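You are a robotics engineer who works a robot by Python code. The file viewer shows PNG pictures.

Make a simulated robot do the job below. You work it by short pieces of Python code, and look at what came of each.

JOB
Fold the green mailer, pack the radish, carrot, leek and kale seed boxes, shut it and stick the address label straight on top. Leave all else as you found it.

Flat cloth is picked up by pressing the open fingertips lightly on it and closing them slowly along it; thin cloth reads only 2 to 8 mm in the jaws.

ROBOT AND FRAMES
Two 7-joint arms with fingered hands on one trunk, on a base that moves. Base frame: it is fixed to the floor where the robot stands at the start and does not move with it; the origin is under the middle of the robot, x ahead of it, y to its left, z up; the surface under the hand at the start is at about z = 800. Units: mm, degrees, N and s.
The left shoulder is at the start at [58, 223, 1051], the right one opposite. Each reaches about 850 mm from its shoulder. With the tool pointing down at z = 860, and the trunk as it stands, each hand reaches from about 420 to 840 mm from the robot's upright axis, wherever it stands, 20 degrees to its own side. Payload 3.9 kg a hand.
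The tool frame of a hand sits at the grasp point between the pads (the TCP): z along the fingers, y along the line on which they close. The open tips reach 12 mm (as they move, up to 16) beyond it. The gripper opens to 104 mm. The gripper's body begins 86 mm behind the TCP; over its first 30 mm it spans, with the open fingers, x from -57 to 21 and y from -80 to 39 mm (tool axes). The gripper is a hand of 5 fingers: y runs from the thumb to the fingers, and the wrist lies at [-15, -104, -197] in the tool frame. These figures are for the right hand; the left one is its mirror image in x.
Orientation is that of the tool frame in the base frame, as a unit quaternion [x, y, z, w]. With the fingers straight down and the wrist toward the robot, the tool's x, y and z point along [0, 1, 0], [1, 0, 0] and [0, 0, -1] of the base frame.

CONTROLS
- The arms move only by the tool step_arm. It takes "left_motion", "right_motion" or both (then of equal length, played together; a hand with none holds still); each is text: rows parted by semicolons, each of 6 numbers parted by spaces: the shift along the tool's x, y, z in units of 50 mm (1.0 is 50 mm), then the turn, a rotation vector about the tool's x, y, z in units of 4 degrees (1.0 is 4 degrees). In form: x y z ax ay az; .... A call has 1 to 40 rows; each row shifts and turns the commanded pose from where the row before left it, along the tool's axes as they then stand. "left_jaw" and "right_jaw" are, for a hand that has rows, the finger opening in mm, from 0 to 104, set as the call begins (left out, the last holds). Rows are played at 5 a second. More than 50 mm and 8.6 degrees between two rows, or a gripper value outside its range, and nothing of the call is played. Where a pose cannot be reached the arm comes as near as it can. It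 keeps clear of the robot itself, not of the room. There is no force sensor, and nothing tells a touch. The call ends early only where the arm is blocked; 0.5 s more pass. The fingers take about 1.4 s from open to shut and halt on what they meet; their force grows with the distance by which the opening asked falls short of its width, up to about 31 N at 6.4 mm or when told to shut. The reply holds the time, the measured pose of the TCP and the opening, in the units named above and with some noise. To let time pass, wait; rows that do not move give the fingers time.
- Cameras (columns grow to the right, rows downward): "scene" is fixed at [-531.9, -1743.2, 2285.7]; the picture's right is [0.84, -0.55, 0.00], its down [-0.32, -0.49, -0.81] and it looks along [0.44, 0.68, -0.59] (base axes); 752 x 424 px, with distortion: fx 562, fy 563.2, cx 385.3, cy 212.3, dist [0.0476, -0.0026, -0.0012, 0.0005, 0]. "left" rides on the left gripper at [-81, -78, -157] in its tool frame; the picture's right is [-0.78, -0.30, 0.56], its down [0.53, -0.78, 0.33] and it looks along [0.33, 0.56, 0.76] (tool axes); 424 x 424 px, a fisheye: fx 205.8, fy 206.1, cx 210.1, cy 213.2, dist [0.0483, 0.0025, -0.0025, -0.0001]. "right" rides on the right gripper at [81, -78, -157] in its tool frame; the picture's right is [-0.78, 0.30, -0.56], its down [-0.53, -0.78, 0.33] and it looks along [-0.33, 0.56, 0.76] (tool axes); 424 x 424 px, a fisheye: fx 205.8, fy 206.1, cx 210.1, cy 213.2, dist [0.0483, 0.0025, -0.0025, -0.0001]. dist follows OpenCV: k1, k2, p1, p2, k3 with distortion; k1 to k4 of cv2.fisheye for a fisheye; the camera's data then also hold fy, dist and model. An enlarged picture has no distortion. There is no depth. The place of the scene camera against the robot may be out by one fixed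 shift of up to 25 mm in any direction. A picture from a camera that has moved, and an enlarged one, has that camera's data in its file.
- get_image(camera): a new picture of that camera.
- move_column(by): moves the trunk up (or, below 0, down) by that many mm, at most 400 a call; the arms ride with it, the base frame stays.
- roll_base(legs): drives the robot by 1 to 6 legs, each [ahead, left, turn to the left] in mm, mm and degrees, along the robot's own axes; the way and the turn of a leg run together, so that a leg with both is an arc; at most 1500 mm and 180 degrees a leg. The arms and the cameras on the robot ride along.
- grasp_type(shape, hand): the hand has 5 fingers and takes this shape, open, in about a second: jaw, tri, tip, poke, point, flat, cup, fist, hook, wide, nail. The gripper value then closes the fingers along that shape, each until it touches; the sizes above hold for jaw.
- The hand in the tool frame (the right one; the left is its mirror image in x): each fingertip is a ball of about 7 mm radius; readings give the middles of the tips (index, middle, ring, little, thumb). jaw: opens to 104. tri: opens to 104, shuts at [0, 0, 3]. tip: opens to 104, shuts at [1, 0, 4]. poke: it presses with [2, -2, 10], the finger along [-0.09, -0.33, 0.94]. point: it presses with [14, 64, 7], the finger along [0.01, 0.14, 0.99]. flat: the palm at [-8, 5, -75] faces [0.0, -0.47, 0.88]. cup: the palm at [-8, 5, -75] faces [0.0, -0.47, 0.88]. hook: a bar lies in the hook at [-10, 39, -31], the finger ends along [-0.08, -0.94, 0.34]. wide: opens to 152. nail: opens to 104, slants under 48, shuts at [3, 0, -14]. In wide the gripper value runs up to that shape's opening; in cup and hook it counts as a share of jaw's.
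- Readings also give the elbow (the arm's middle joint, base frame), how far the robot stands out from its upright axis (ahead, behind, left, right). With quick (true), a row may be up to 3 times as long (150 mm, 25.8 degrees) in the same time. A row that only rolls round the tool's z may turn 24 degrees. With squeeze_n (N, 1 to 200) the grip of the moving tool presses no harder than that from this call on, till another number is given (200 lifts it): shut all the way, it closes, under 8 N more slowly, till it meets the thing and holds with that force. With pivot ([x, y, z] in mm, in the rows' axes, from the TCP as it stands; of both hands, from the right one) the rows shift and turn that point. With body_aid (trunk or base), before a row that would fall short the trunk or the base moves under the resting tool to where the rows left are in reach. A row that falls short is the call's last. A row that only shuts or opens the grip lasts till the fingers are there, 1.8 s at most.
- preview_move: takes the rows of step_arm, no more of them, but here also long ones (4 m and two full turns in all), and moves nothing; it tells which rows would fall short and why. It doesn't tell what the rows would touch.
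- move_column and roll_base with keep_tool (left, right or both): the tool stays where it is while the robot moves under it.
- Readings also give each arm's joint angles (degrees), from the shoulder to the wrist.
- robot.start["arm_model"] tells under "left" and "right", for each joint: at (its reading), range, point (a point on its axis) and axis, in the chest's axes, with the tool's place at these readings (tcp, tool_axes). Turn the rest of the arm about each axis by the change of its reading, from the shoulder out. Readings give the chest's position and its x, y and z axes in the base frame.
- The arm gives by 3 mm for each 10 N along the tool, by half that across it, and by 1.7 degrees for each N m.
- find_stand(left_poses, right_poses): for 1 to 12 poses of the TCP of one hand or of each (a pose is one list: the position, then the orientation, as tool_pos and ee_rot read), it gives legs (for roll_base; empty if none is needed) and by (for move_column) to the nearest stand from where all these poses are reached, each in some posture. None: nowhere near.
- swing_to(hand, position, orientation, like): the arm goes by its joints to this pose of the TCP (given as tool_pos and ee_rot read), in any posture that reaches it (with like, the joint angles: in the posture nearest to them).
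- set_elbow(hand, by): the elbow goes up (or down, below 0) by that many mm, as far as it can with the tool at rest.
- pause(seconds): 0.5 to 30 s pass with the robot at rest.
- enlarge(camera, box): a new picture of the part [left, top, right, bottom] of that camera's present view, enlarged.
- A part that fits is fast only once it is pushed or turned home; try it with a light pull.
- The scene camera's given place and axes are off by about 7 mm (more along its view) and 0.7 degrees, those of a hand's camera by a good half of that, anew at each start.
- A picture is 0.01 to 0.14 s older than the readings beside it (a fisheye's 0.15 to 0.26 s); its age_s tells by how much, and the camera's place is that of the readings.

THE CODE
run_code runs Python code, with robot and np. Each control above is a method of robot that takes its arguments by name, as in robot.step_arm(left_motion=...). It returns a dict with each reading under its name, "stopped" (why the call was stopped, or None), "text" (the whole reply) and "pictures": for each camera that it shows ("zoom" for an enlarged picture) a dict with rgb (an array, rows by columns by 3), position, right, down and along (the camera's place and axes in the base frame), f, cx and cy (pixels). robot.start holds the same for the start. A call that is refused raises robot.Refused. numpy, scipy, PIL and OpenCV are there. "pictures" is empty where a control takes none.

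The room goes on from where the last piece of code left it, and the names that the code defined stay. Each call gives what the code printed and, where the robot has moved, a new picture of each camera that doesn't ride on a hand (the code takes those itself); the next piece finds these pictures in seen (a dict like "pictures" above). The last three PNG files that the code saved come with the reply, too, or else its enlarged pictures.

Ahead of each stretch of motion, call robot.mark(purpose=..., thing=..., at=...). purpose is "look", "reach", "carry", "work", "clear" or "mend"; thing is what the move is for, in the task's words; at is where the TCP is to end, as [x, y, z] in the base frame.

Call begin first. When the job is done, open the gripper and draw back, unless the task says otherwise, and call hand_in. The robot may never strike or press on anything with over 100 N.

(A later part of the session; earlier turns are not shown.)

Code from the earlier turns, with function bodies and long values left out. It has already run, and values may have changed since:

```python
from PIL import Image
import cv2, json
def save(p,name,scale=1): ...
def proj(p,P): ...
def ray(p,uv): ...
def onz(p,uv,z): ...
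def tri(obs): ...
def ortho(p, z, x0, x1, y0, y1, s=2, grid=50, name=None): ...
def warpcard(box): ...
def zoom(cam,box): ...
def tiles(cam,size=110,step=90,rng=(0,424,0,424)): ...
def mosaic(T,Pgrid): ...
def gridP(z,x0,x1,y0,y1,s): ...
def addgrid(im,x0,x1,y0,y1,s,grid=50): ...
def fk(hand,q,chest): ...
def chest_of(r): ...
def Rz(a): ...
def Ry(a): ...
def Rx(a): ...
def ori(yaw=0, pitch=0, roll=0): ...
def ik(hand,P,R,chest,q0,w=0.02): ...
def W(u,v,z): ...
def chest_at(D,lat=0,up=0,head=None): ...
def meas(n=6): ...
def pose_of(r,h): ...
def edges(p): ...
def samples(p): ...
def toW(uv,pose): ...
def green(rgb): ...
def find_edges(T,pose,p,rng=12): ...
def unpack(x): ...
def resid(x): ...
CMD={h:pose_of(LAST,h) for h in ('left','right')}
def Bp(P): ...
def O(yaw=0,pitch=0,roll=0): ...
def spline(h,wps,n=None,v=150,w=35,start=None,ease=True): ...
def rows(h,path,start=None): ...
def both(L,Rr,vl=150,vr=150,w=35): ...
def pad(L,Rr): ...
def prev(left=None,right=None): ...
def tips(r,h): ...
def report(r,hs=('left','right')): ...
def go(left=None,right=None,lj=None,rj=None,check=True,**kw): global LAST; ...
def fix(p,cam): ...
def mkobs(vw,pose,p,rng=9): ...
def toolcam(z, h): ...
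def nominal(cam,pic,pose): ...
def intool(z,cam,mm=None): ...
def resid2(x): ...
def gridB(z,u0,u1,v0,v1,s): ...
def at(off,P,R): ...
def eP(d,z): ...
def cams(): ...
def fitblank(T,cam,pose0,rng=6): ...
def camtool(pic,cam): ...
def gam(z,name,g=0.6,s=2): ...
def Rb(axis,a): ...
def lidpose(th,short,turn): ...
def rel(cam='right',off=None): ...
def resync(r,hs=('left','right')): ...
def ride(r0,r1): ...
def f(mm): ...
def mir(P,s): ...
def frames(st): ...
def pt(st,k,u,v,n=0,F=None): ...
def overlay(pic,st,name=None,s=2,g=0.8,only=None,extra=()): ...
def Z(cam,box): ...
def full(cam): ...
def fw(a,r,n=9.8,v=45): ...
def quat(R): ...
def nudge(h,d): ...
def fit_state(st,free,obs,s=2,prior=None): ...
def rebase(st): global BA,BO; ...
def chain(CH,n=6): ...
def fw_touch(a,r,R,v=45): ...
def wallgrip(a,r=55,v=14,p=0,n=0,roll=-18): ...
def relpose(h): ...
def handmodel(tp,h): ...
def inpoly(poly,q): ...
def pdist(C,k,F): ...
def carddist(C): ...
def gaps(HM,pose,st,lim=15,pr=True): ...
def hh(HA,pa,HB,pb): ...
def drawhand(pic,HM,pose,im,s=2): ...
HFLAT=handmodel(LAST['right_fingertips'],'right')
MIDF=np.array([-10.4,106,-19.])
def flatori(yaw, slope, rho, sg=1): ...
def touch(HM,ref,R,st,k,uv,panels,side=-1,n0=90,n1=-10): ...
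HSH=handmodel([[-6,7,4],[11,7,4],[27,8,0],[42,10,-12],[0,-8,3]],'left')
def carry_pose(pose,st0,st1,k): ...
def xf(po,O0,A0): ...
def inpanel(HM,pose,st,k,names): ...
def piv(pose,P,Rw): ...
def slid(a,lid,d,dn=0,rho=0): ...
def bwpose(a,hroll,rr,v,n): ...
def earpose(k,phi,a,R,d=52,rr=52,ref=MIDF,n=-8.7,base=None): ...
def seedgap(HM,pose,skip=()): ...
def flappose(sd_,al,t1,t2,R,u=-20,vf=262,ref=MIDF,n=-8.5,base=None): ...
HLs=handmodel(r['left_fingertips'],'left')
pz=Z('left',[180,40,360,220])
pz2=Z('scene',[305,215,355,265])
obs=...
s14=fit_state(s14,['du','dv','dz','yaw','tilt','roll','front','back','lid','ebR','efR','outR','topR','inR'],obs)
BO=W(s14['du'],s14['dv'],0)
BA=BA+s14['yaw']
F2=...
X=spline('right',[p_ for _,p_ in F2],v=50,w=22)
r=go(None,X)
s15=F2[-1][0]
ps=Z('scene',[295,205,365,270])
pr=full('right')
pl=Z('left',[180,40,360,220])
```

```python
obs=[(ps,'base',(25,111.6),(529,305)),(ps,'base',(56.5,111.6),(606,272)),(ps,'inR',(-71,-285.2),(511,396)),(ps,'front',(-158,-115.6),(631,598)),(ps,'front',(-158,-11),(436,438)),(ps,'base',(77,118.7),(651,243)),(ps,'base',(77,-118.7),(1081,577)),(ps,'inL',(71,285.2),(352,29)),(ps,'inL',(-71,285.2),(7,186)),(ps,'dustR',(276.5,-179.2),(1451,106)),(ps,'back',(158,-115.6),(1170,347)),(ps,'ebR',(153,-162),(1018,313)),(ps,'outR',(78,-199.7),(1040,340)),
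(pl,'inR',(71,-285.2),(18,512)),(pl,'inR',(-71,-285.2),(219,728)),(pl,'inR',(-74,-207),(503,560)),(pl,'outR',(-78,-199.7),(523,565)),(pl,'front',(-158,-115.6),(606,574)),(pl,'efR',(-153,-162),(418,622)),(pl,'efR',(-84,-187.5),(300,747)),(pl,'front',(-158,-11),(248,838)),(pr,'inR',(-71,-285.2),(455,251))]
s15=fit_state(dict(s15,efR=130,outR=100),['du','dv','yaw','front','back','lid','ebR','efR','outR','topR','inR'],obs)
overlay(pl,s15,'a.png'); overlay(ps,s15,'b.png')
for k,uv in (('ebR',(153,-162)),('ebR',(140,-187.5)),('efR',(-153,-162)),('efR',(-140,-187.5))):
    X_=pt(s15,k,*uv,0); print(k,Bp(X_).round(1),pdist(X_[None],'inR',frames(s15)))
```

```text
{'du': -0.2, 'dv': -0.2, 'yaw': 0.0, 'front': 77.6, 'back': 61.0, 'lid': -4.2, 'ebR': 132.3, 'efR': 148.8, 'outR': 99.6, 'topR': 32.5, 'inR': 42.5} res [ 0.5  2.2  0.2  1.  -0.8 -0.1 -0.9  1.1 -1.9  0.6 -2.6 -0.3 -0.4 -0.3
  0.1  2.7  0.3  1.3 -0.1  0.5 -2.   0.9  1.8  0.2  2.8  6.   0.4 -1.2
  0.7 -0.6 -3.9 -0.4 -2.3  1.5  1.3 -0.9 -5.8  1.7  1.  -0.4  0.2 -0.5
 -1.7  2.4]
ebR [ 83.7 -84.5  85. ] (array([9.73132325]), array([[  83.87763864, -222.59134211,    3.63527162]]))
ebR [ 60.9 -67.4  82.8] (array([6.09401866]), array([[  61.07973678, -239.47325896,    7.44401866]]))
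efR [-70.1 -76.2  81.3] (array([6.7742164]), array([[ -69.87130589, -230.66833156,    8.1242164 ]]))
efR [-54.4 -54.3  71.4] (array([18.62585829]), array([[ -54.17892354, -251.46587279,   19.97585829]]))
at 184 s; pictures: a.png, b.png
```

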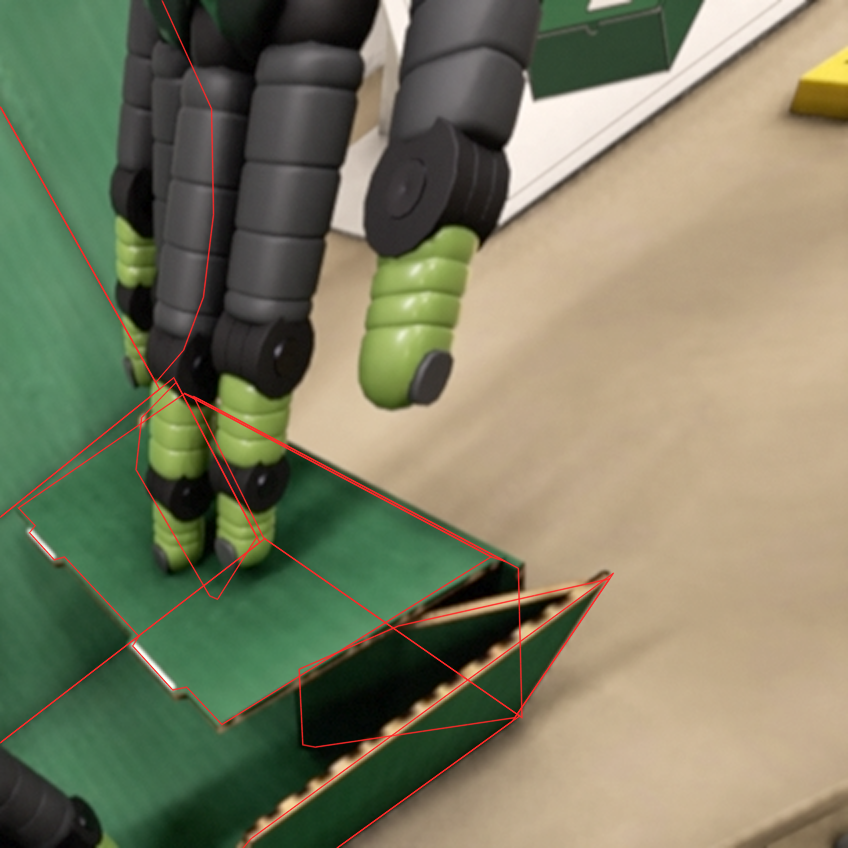

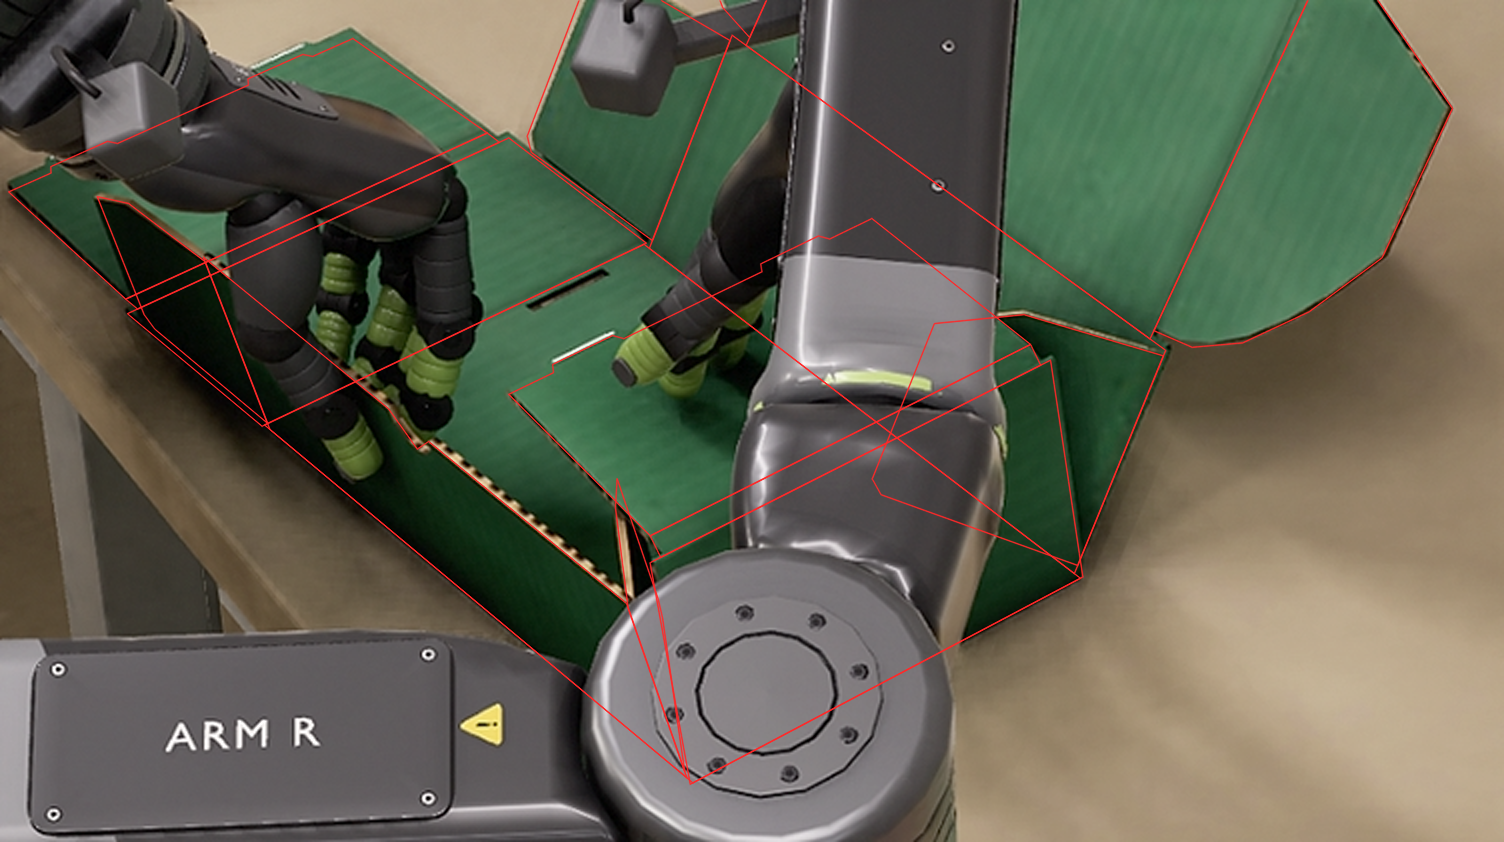

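```python
HR=handmodel(r['right_fingertips'],'right'); pa=pose_of(r,'right')
c=inpanel(HR,pa,s15,'inR',['middle3','index3','ring3']); print(c)
um,vm,nm=c['middle3'][1]
s16=dict(s15,outR=88,topR=38,inR=45,front=91,efR=90,ebR=110)
d=pt(s16,'inR',um,vm,nm)-pt(s15,'inR',um,vm,nm); print(Rz(-BA)@d)
R1=(CMD['right'][0]+d,CMD['right'][1])
L1=carry_pose(CMD['left'],s15,dict(s15,front=92),'front'); print(Bp(L1[0]),Bp(CMD['left'][0]))
X=spline('right',[R1],n=4); XL=[CMD['left']]*3+spline('left',[L1],n=4)
robot.mark(purpose='work',thing='front wall and right side wall of the green mailer',at=[float(x) for x in L1[0]])
r=go(XL,X)
ps=Z('scene',[295,205,365,270]); pr=full('right'); pl=Z('left',[180,40,360,220])
overlay(ps,s16,'a.png'); overlay(pr,s16,'b.png'); overlay(pl,s16,'c.png')
```

```text
{'middle3': ([-9, -251, -20], [-9, -259, -6]), 'index3': ([-31, -243, -27], [-31, -250, -13]), 'ring3': ([11, -240, -25], [12, -245, -11])}
[ 1.07236211e-02 -1.77956374e+01  4.81864499e+00]
[-70.78059245  34.40435797  45.02473912] [-81.72046365  34.39776563  45.28084994]
7 rows: every row is in reach
t 185.6 stopped: None
left B [-71.7  33.7  51.2] err [-0.9 -0.7  6.2] [-0.3 -0.4  0.4] w 0.0 idx [-69.8  26.5  48.5] thumb [-81.3  34.6  51.1] q [ 90  34 -78 120  65 -85  88] elb [ 119.  334. 1004.]
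    tips [[-6.0, 3.8, 3.4], [11.3, 2.4, 2.6], [27.5, 0.8, -1.2], [41.9, 1.5, -13.0], [-0.3, -9.3, 2.6]]
right B [ -21.2 -172.4  130. ] err [3.  6.6 5.8] [ 2.3 -0.4 -0.2] w 0.0 idx [-31.  -74.3 111.5] thumb [ -61.2 -101.1  149.2] q [  97   35  -67   89   95 -102  -41] elb [ 122. -449. 1039.]
    tips [[12.0, 96.5, -24.2], [-10.7, 107.1, -21.4], [-31.8, 95.2, -20.3], [-54.8, 74.8, -35.4], [41.2, 55.8, -47.3]]
at 186 s; pictures: scene, a.png, b.png, c.png
```

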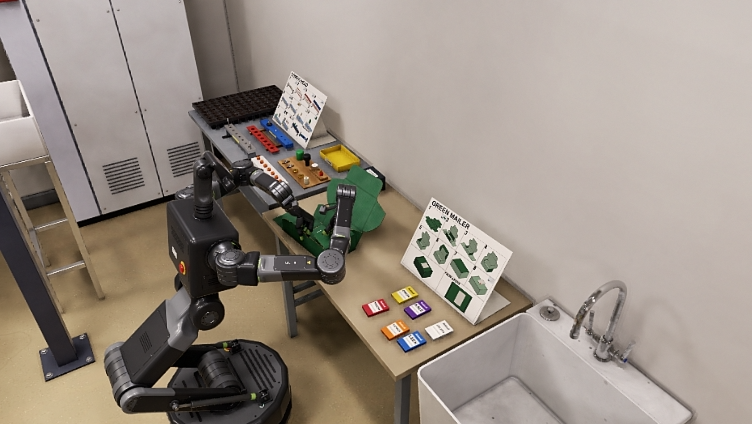

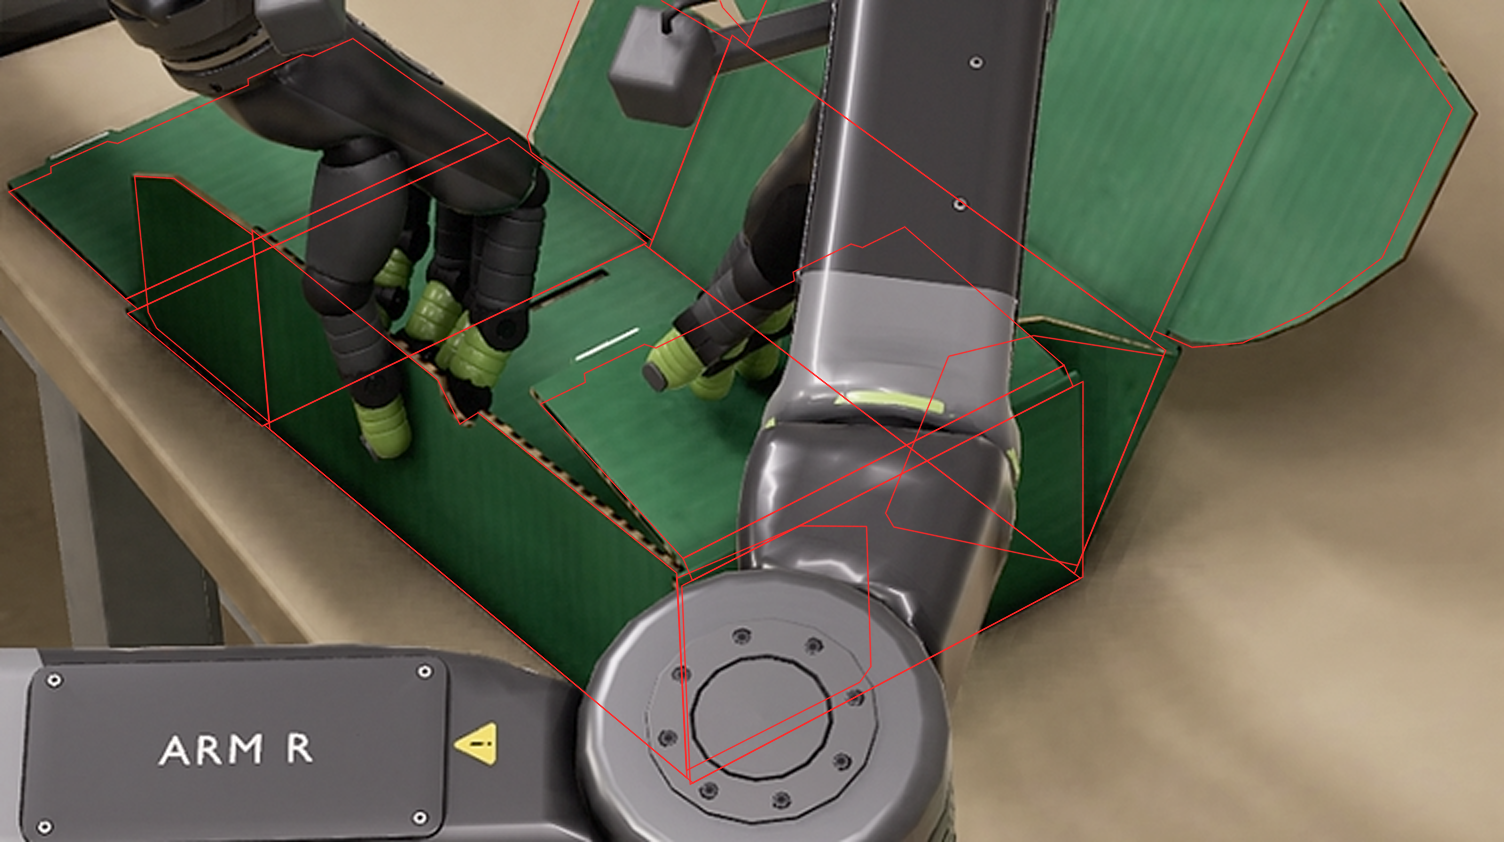

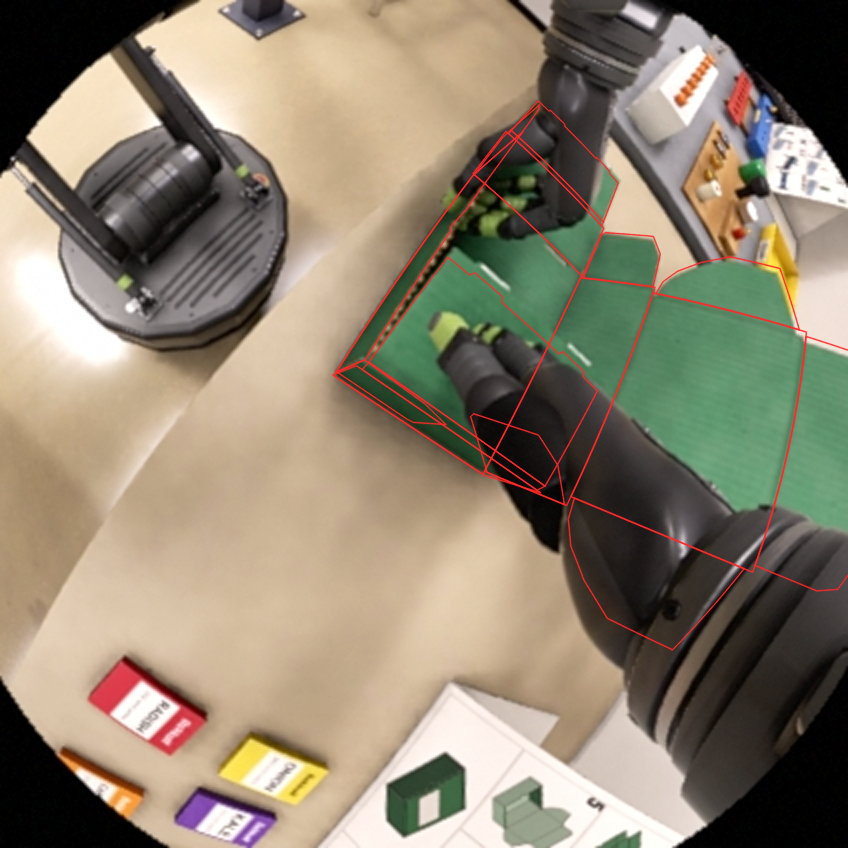

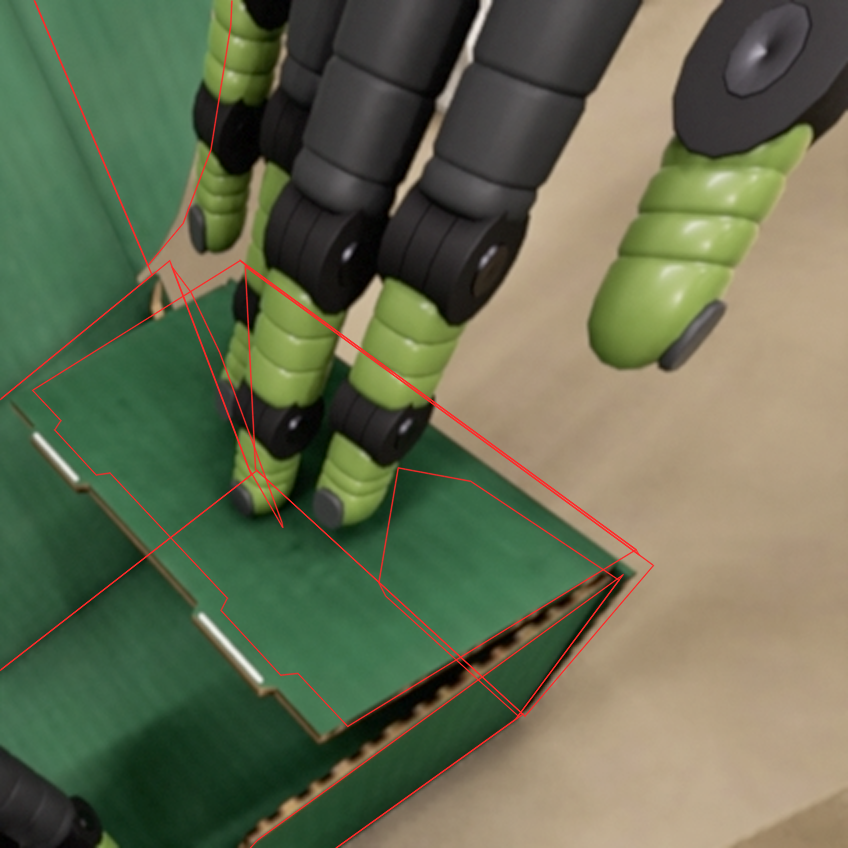

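```python
s16.update(outR=90.5,topR=38,inR=42,back=58,lid=-2,ebR=120,front=90)
IDXS=np.array([-6,7,4.])
def dustpose(a,lid,R,uv=(238,156)):
    st=dict(s16,back=a,lid=lid); return st,touch(HSH,IDXS,R,st,'dustL',uv,['dustL','lid','back','ebL'],side=-1,n0=70)
for yaw,pit,rol in ((-75,55,0),(-70,65,0),(-80,70,0),(-70,60,-20),(-70,60,20)):
    print(yaw,pit,rol)
    P_=[dustpose(a,l,O(yaw,pit,rol)) for a,l in ((58,-2),(75,3),(91,8))]
    for st_,p_ in P_: print('  ',Bp(p_[0]).round(),(p_[0]+p_[1]@[15,-104,-197]).round(),end=''); gaps(HSH,p_,st_,lim=6)
    p0=P_[0][1]; pre=(p0[0]+Rz(BA)@[10,45,-6],p0[1])
    XL=spline('left',[(W(-72,40,105),CMD['left'][1]),(W(30,190,150),O(yaw*0.7,pit*0.6,0)),pre,p0,P_[1][1],P_[2][1]],v=170,w=38); print(len(XL)); prev(XL[:40],None)
```

```text
-75 55 0
   [204. 164. 109.] [400. 348. 937.]    dustL -0 index1[273, 187, -8]
   [144. 164. 149.] [340. 339. 977.]    dustL -0 index1[277, 180, -10]
   [ 80. 164. 161.] [277. 331. 988.]    dustL -0 thumb2[224, 185, -9]
26
26 rows: every row is in reach
-70 65 0
   [200. 164. 110.] [377. 341. 899.]    dustL -0 index1[262, 186, -8]
   [145. 164. 148.] [323. 334. 936.]    dustL -0 index1[271, 186, -9]
   [ 82. 164. 160.] [261. 325. 948.]    dustL -0 thumb2[220, 182, -10]
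26
26 rows: every row is in reach
-80 70 0
   [194. 163. 115.] [409. 350. 884.]    dustL -0 index1[259, 181, -10]
   [140. 163. 149.] [355. 343. 918.]    dustL -0 index1[265, 181, -10]
   [ 79. 163. 159.] [295. 334. 928.]    dustL -0 thumb2[217, 180, -10]
26
26 rows: every row is in reach
-70 60 -20
   [191. 163. 117.] [434. 357. 916.]    dustL -0 index1[272, 186, -8]
   [132. 163. 150.] [375. 349. 950.]    dustL -0 index1[270, 178, -10]
   [ 79. 163. 158.] [323. 341. 958.]    dustL -0 thumb2[220, 183, -10]
25
25 rows: left hand would fall short: row 18 (row 18: the arm is stretched; short by 8.0 mm and 6.0 degrees; another posture of the arm reaches the last pose; with body_aid the robot looks for a place from which the rows are in reach)
-70 60 20
   [221. 165.  96.] [340. 308. 901.]    dustL -0 index1[259, 186, -9]
   [169. 165. 144.] [288. 301. 948.]    dustL -0 index1[279, 186, -9]
   [ 92. 165. 163.] [213. 291. 968.]    dustL -0 index1[286, 181, -6]
27
27 rows: every row is in reach
at 186 s; pictures: scene
```

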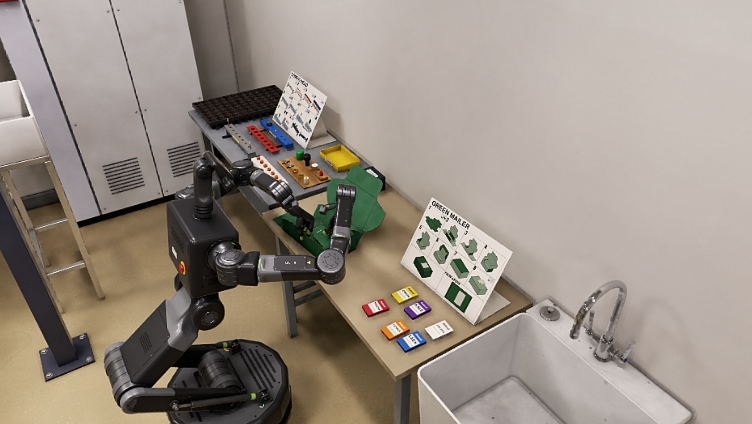

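```python
pa_=Z('scene',[240,130,390,215]); pb_=Z('right',[285,30,424,169]); save(pa_,'a.png',2); save(pb_,'b.png',2)
```

```text
at 186 s; pictures: a.png, b.png
```

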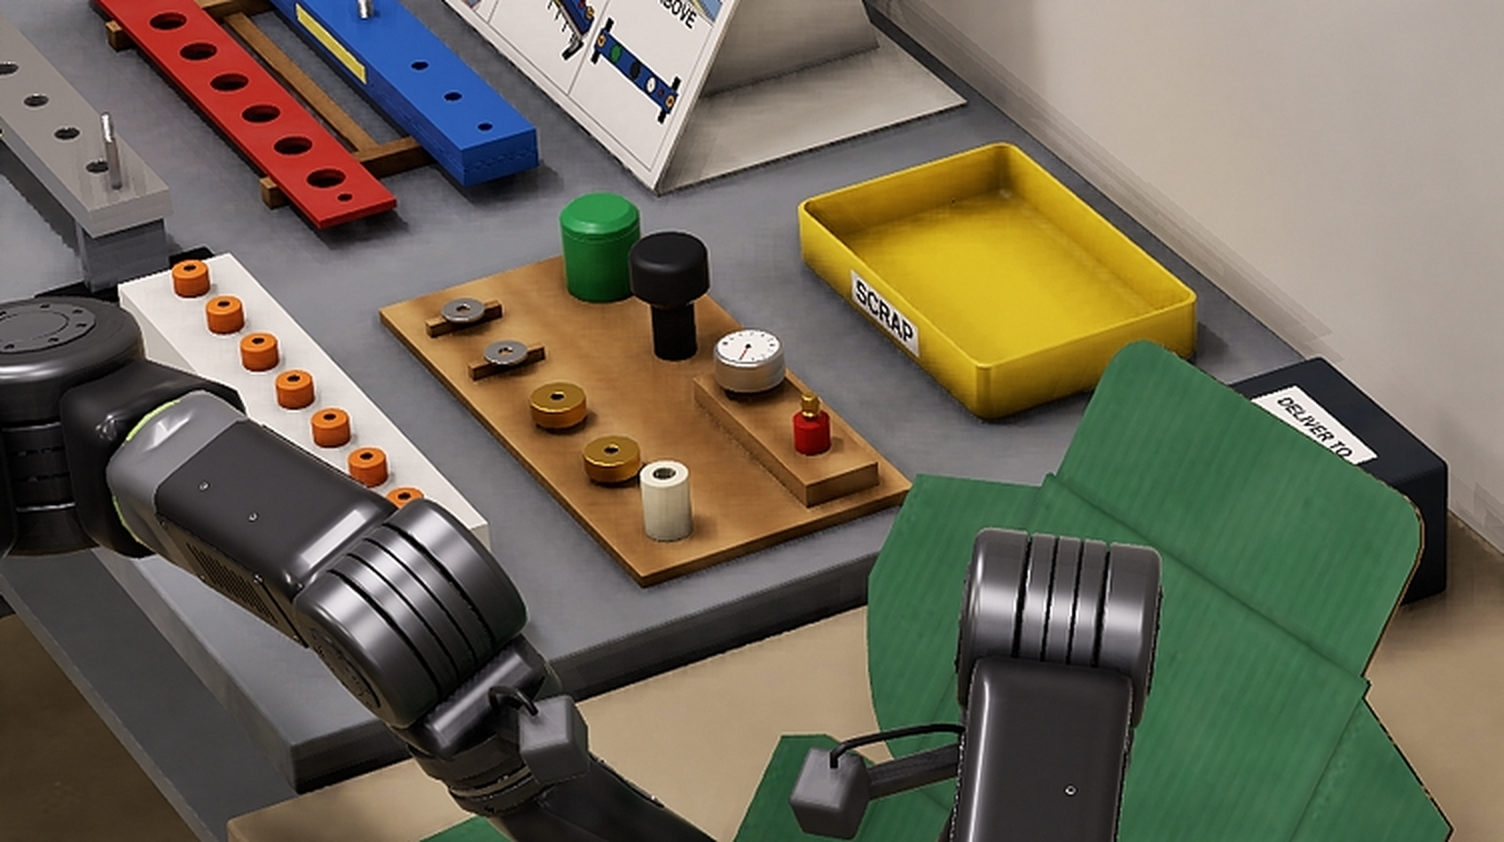

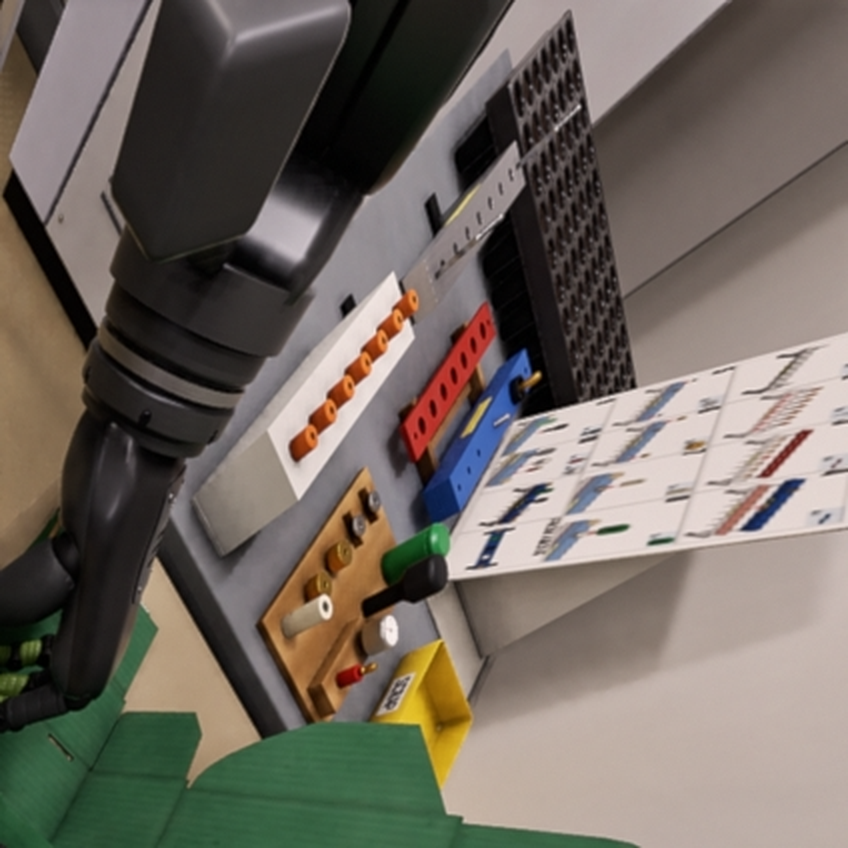

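```python
def T2(*obs,s=2):
    X_,e=tri([(p_,(np.array(uv,float)+.5)/s-.5) for p_,uv in obs]); return X_,np.round(e,1)
for nm,a,b in (('board corner',(643,582),(260,625)),('white tube top',(665,472),(326,607)),('black knob top',(669,248),(440,573)),('gauge',(749,346),(389,633)),('block far corner',(230,255),(414,337)),('block near top',(486,521),(297,501)),('orange far',(190,265),(415,299)),('tray',(1001,146),(470,715))):
    X_,e=T2((pa_,a),(pb_,b)); print(nm,X_.round(),e)
print(onz(pb_,np.array([268,431])/2,870).round(),onz(pb_,np.array([222,556])/2,800).round())
```

```text
board corner [402. 341. 823.] [0.6 0.6]
white tube top [430. 369. 860.] [0.6 0.6]
black knob top [513. 523. 885.] [0.4 0.4]
gauge [519. 451. 862.] [0. 0.]
block far corner [323. 634. 886.] [0.7 0.7]
block near top [325. 343. 882.] [0.8 0.8]
orange far [295. 616. 897.] [0.9 0.9]
tray [736. 583. 852.] [2.1 2.1]
[269. 376. 870.] [333. 386. 800.]
at 186 s; pictures: none, as the robot has not moved
```

```python
OBST={'block':([262,340,816],[328,636,898]),'tube':([415,354,816],[445,384,861]),'board':([400,338,816],[560,600,863]),'knobs':([485,495,816],[545,600,886]),'greytable':([160,305,780],[790,900,817]),'dispenser':([605,145,800],[760,285,885])}
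def obsgap(HM,pose):
    C=HM[0]@pose[1].T+pose[0]; out=[]
    for k,(a,b) in OBST.items():
        a=np.array(a,float); b=np.array(b,float); q=abs(C-(a+b)/2)-(b-a)/2; d=np.linalg.norm(np.maximum(q,0),axis=1)+np.minimum(q.max(1),0)-HM[1]; out.append((round(d.min()),k,HM[2][d.argmin()]))
    return min(out)
Rd=O(-75,47,0)
P_=[dustpose(a,l,Rd,uv=(232,152)) for a,l in ((57,-2),(68,2),(80,5),(92,8))]
for st_,p_ in P_: print('  ',Bp(p_[0]).round(),obsgap(HSH,p_),hh(HSH,p_,HFLAT,CMD['right']),end=''); gaps(HSH,p_,st_,lim=8)
p0=P_[0][1]; pre=(p0[0]+Rz(BA)@[8,48,-4],p0[1]); p00=(p0[0]+Rz(BA)@[8,0,-4],p0[1])
Lu=(CMD['left'][0]+Rz(BA)@[0,3,56],CMD['left'][1])
XA=[CMD['left']]*2+spline('left',[Lu],v=90)
XB=spline('left',[(W(10,150,135),O(-35,15,-6)),(W(130,222,125),O(-65,38,0)),pre,p00],v=[190,190,150,100],w=38,start=Lu)
XC=spline('left',[p_ for _,p_ in P_[1:]],v=70,start=p00)
for p_ in XB: print(Bp(p_[0]).round(),obsgap(HSH,p_),end=''); gaps(HSH,p_,s16,lim=15)
print(len(XA),len(XB),len(XC)); prev((XA+XB+XC)[:40],None)
```

```text
[212. 161.  97.] (35, 'board', 'wristjoint') (291, 'index3', 'little3')    dustL -0 index1[281, 189, -6]
   [170. 161. 132.] (44, 'block', 'wristjoint') (269, 'index3', 'little3')    dustL -0 index1[279, 176, -11]
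   [123. 161. 151.] (55, 'block', 'wristjoint') (251, 'index3', 'little3')    dustL -0 index1[284, 176, -9]
   [ 79. 161. 156.] (61, 'block', 'wristjoint') (238, 'index3', 'middle3')    dustL -0 thumb2[222, 182, -10]
[-69.  41. 103.] (288, 'greytable', 'little2')    front 9 thumb3[-177, 43, 0]
[-64.  53. 108.] (279, 'greytable', 'little3')    front 14 thumb3[-182, 55, 5]
[-53.  72. 115.] (264, 'greytable', 'little3')    
[-39.  94. 124.] (247, 'greytable', 'little3')    
[-22. 115. 130.] (232, 'greytable', 'little3')    
[ -5. 135. 134.] (214, 'block', 'palm')    
[ 14. 154. 135.] (192, 'block', 'palm')    
[ 36. 174. 134.] (159, 'block', 'wrist')    
[ 61. 195. 133.] (124, 'block', 'wristjoint')    
[ 87. 212. 130.] (94, 'block', 'wristjoint')    
[114. 222. 127.] (73, 'block', 'wristjoint')    
[140. 221. 123.] (56, 'block', 'wristjoint')    
[173. 216. 111.] (37, 'block', 'wristjoint')    
[205. 211.  98.] (34, 'block', 'wristjoint')    
[220. 209.  93.] (27, 'block', 'cam')    
[223. 197.  93.] (31, 'board', 'wristjoint')    
[222. 178.  93.] (31, 'board', 'wristjoint')    
[221. 165.  93.] (31, 'board', 'wristjoint')    dustL 12 index1[283, 193, -19]
[220. 161.  93.] (31, 'board', 'wristjoint')    dustL 9 index1[283, 189, -18]
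6 19 14
39 rows: every row is in reach
at 186 s; pictures: scene
```

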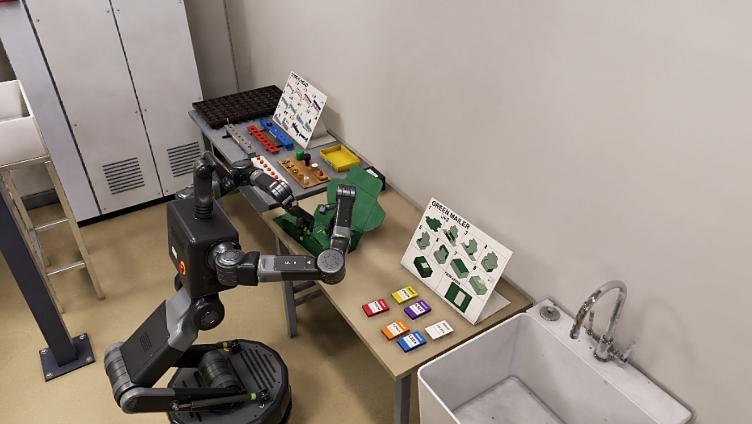

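```python
robot.mark(purpose='clear',thing='front wall of the green mailer',at=[float(x) for x in Lu[0]])
r=go(XA,None,lj=22,squeeze_n=200)
ps=Z('scene',[295,205,365,270]); pr=full('right'); pl=Z('left',[190,70,350,230])
overlay(ps,s16,'a.png'); overlay(pl,s16,'c.png')
```

```text
6 rows: every row is in reach
t 189.2 stopped: None
left B [-70.8  38.6 100.8] err [-0.   1.2 -0.2] [-0.  -0.   0.3] w 23.5 idx [-56.1  27.9  94.6] thumb [-90.9  41.9 101.7] q [ 96  33 -74 120  73 -89  87] elb [ 126.  334. 1037.]
    tips [[-7.0, 17.5, 3.6], [11.2, 18.2, 3.5], [28.1, 18.5, 0.0], [43.1, 21.8, -12.5], [0.5, -19.9, 4.3]]
right B [ -20.4 -171.5  130.5] err [3.8 7.5 6.3] [ 2.4 -0.5 -0. ] w 0.0 idx [-30.4 -73.4 112.2] thumb [ -60.6 -100.3  149.8] q [  97   35  -67   89   95 -102  -41] elb [ 121. -450. 1044.]
    tips [[12.0, 96.5, -24.2], [-11.2, 104.6, -18.1], [-31.8, 95.2, -20.3], [-54.8, 74.8, -35.4], [41.2, 55.8, -47.3]]
at 189 s; pictures: scene, a.png, c.png
```

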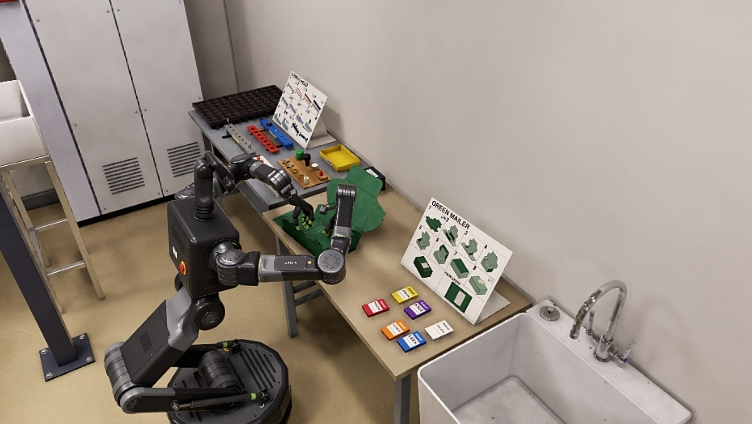

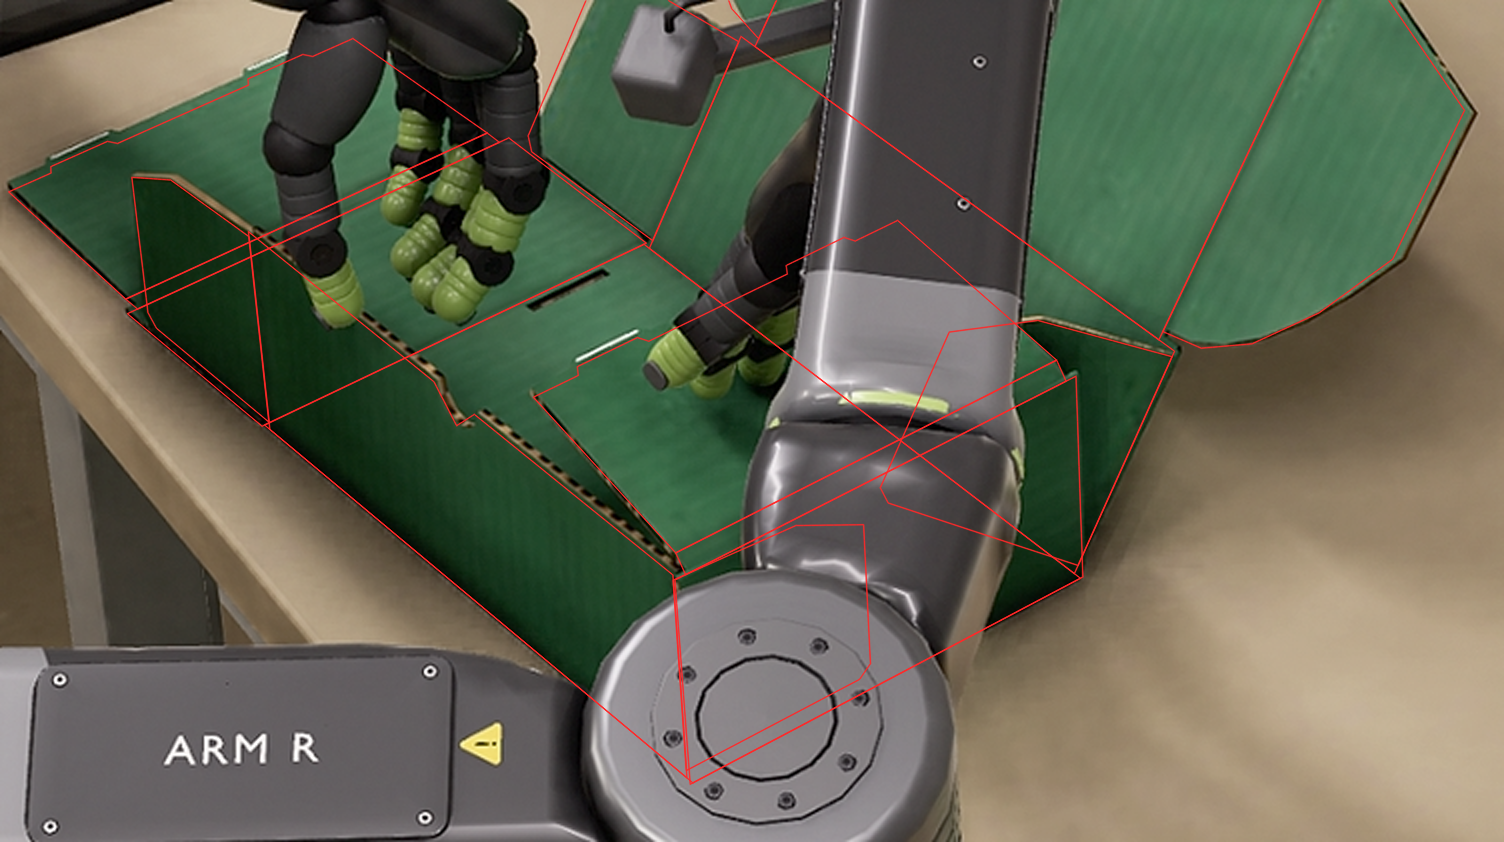

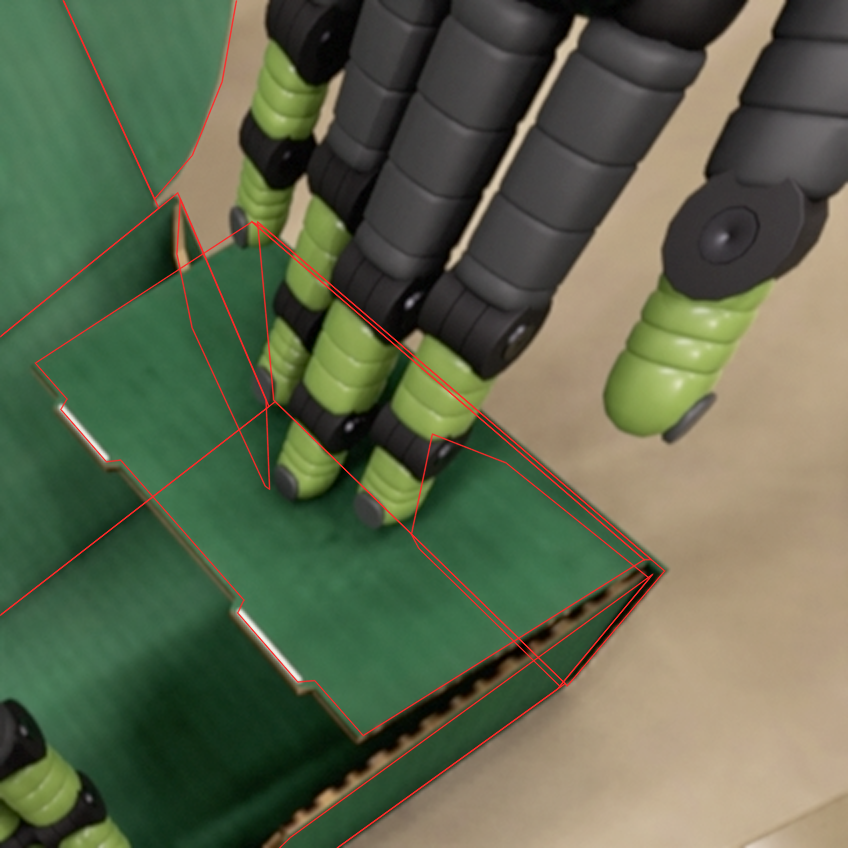

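```python
robot.mark(purpose='reach',thing='lid of the green mailer, to stand the back wall up',at=[float(x) for x in p00[0]])
r=go(XB,None,lj=0)
ps=Z('scene',[265,160,405,290]); pl=full('left')
overlay(ps,s16,'a.png'); overlay(pl,s16,'b.png')
u_=proj(pl,np.array([W(0,-110,50)]))[0]; print(u_); pz=Z('left',[max(0,u_[0]-45),max(0,u_[1]-45),u_[0]+45,u_[1]+45]); Image.fromarray(cv2.resize((255*(pz['rgb']/255.)**0.6).astype(np.uint8),None,fx=2,fy=2,interpolation=cv2.INTER_CUBIC)).save('c.png')
```

```text
19 rows: every row is in reach
t 193.5 stopped: None
left B [220.2 163.5  93.1] err [0.1 2.6 0.6] [0.2 0.3 0. ] w 0.0 idx [214.8 155.2  94.2] thumb [219.2 163.1  93.4] q [ 77  30 -47  38 136 -69 -85] elb [115. 319. 953.]
    tips [[-7.3, 5.3, 4.1], [8.1, 0.5, 2.8], [28.3, 3.1, 0.4], [42.6, 3.8, -11.6], [-1.0, 0.3, -0.1]]
right B [ -19.9 -172.9  128.5] err [4.3 6.  4.3] [ 2.  -0.1  0. ] w 0.0 idx [-30.  -75.  109.8] thumb [ -60.  -101.7  147.6] q [  97   35  -67   89   95 -102  -41] elb [ 122. -451. 1046.]
    tips [[12.0, 96.5, -24.2], [-10.9, 106.1, -17.7], [-32.5, 95.4, -21.1], [-54.8, 74.8, -35.4], [41.2, 55.8, -47.3]]
[370.24312375 135.2392021 ]
at 194 s; pictures: scene, a.png, b.png, c.png
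```

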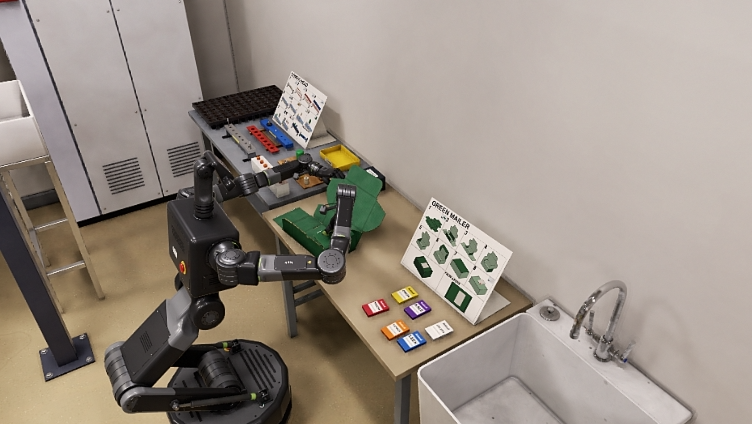

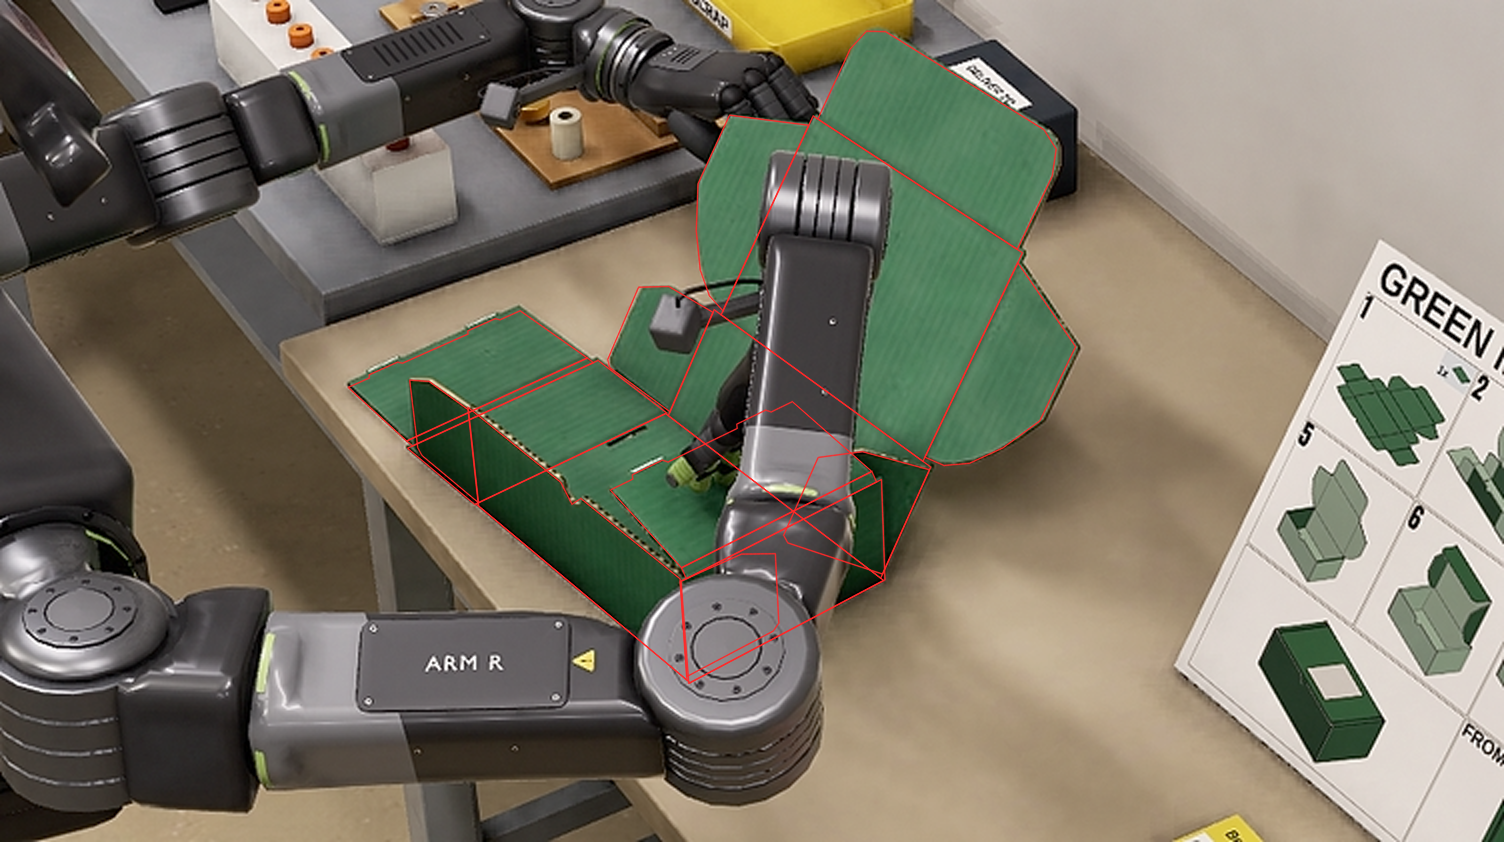

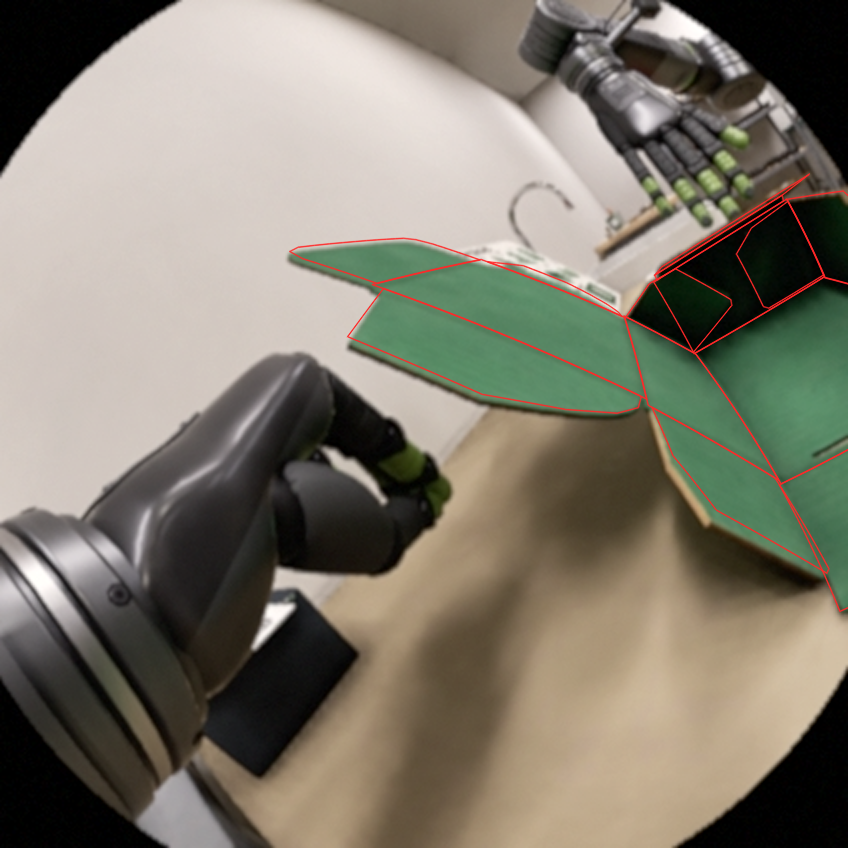

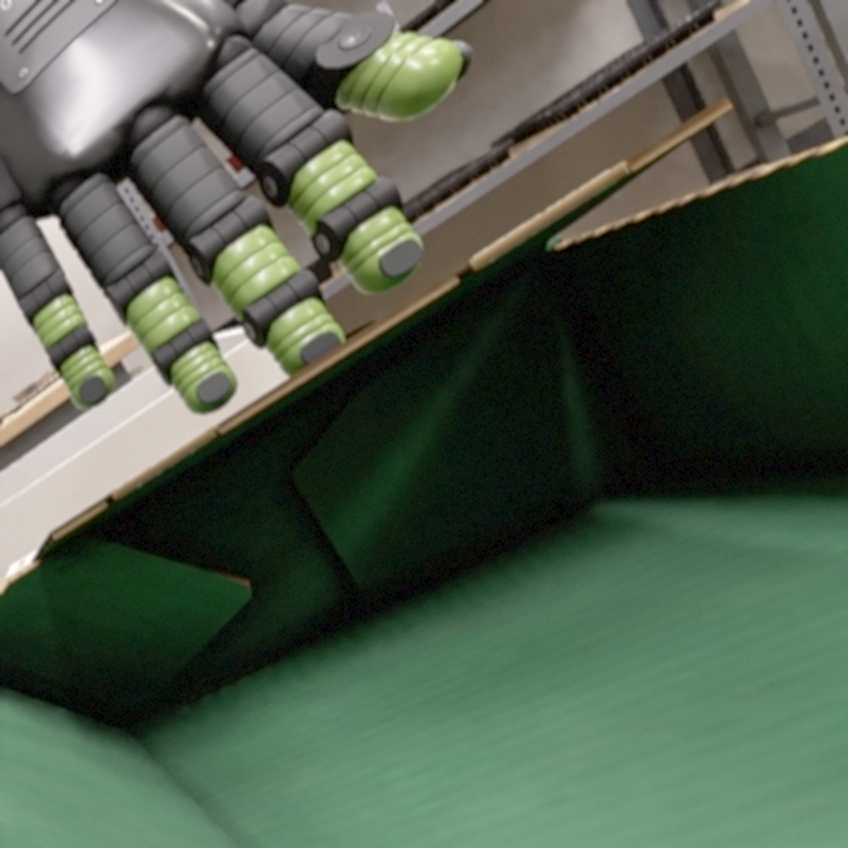

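```python
XC=spline('left',[p_ for _,p_ in P_[1:]],v=65,start=p00)
robot.mark(purpose='work',thing='back wall of the green mailer',at=[float(x) for x in XC[-1][0]])
r=go(XC,None)
s17=dict(s16,back=90,lid=6,ebR=92)
ps=Z('scene',[265,150,405,290]); pl=full('left')
overlay(ps,s17,'a.png'); overlay(pl,s17,'b.png')
def lookin(cam,P,half,name,g=0.6,st=None):
    p_=full(cam); u_=proj(p_,np.array([P]))[0]; h_,w_=p_['rgb'].shape[:2]
    x0=int(np.clip(u_[0]-half,0,w_-2*half)); y0=int(np.clip(u_[1]-half,0,h_-2*half)); pz=Z(cam,[x0,y0,x0+2*half,y0+2*half])
    if st: overlay(pz,st,name,g=g)
    else: Image.fromarray(cv2.resize((255*(pz['rgb']/255.)**g).astype(np.uint8),None,fx=2,fy=2,interpolation=cv2.INTER_CUBIC)).save(name)
    return pz
pz=lookin('left',W(0,-110,50),45,'c.png')
```

```text
15 rows: every row is in reach
t 197.9 stopped: None
left B [ 80.5 162.2 157.4] err [1.4 1.3 1.5] [-0.1  0.3 -0. ] w 0.0 idx [ 75.2 153.9 158.5] thumb [ 79.6 161.8 157.7] q [ 65  58 -47  93 140 -45 -64] elb [  2. 435. 953.]
    tips [[-7.3, 5.3, 4.1], [8.1, 0.5, 2.8], [28.3, 3.1, 0.4], [42.6, 3.8, -11.6], [-1.0, 0.3, -0.1]]
right B [ -20.4 -175.8  125.6] err [3.8 3.2 1.4] [ 0.4 -0.1 -0.4] w 0.0 idx [-30.  -78.4 104.1] thumb [ -59.9 -103.8  142.9] q [  97   35  -68   89   94 -103  -41] elb [ 123. -450. 1047.]
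    tips [[12.0, 96.5, -24.2], [-11.3, 106.4, -22.1], [-31.4, 94.6, -18.6], [-54.8, 74.8, -35.4], [41.2, 55.8, -47.3]]
at 198 s; pictures: scene, a.png, b.png, c.png
```

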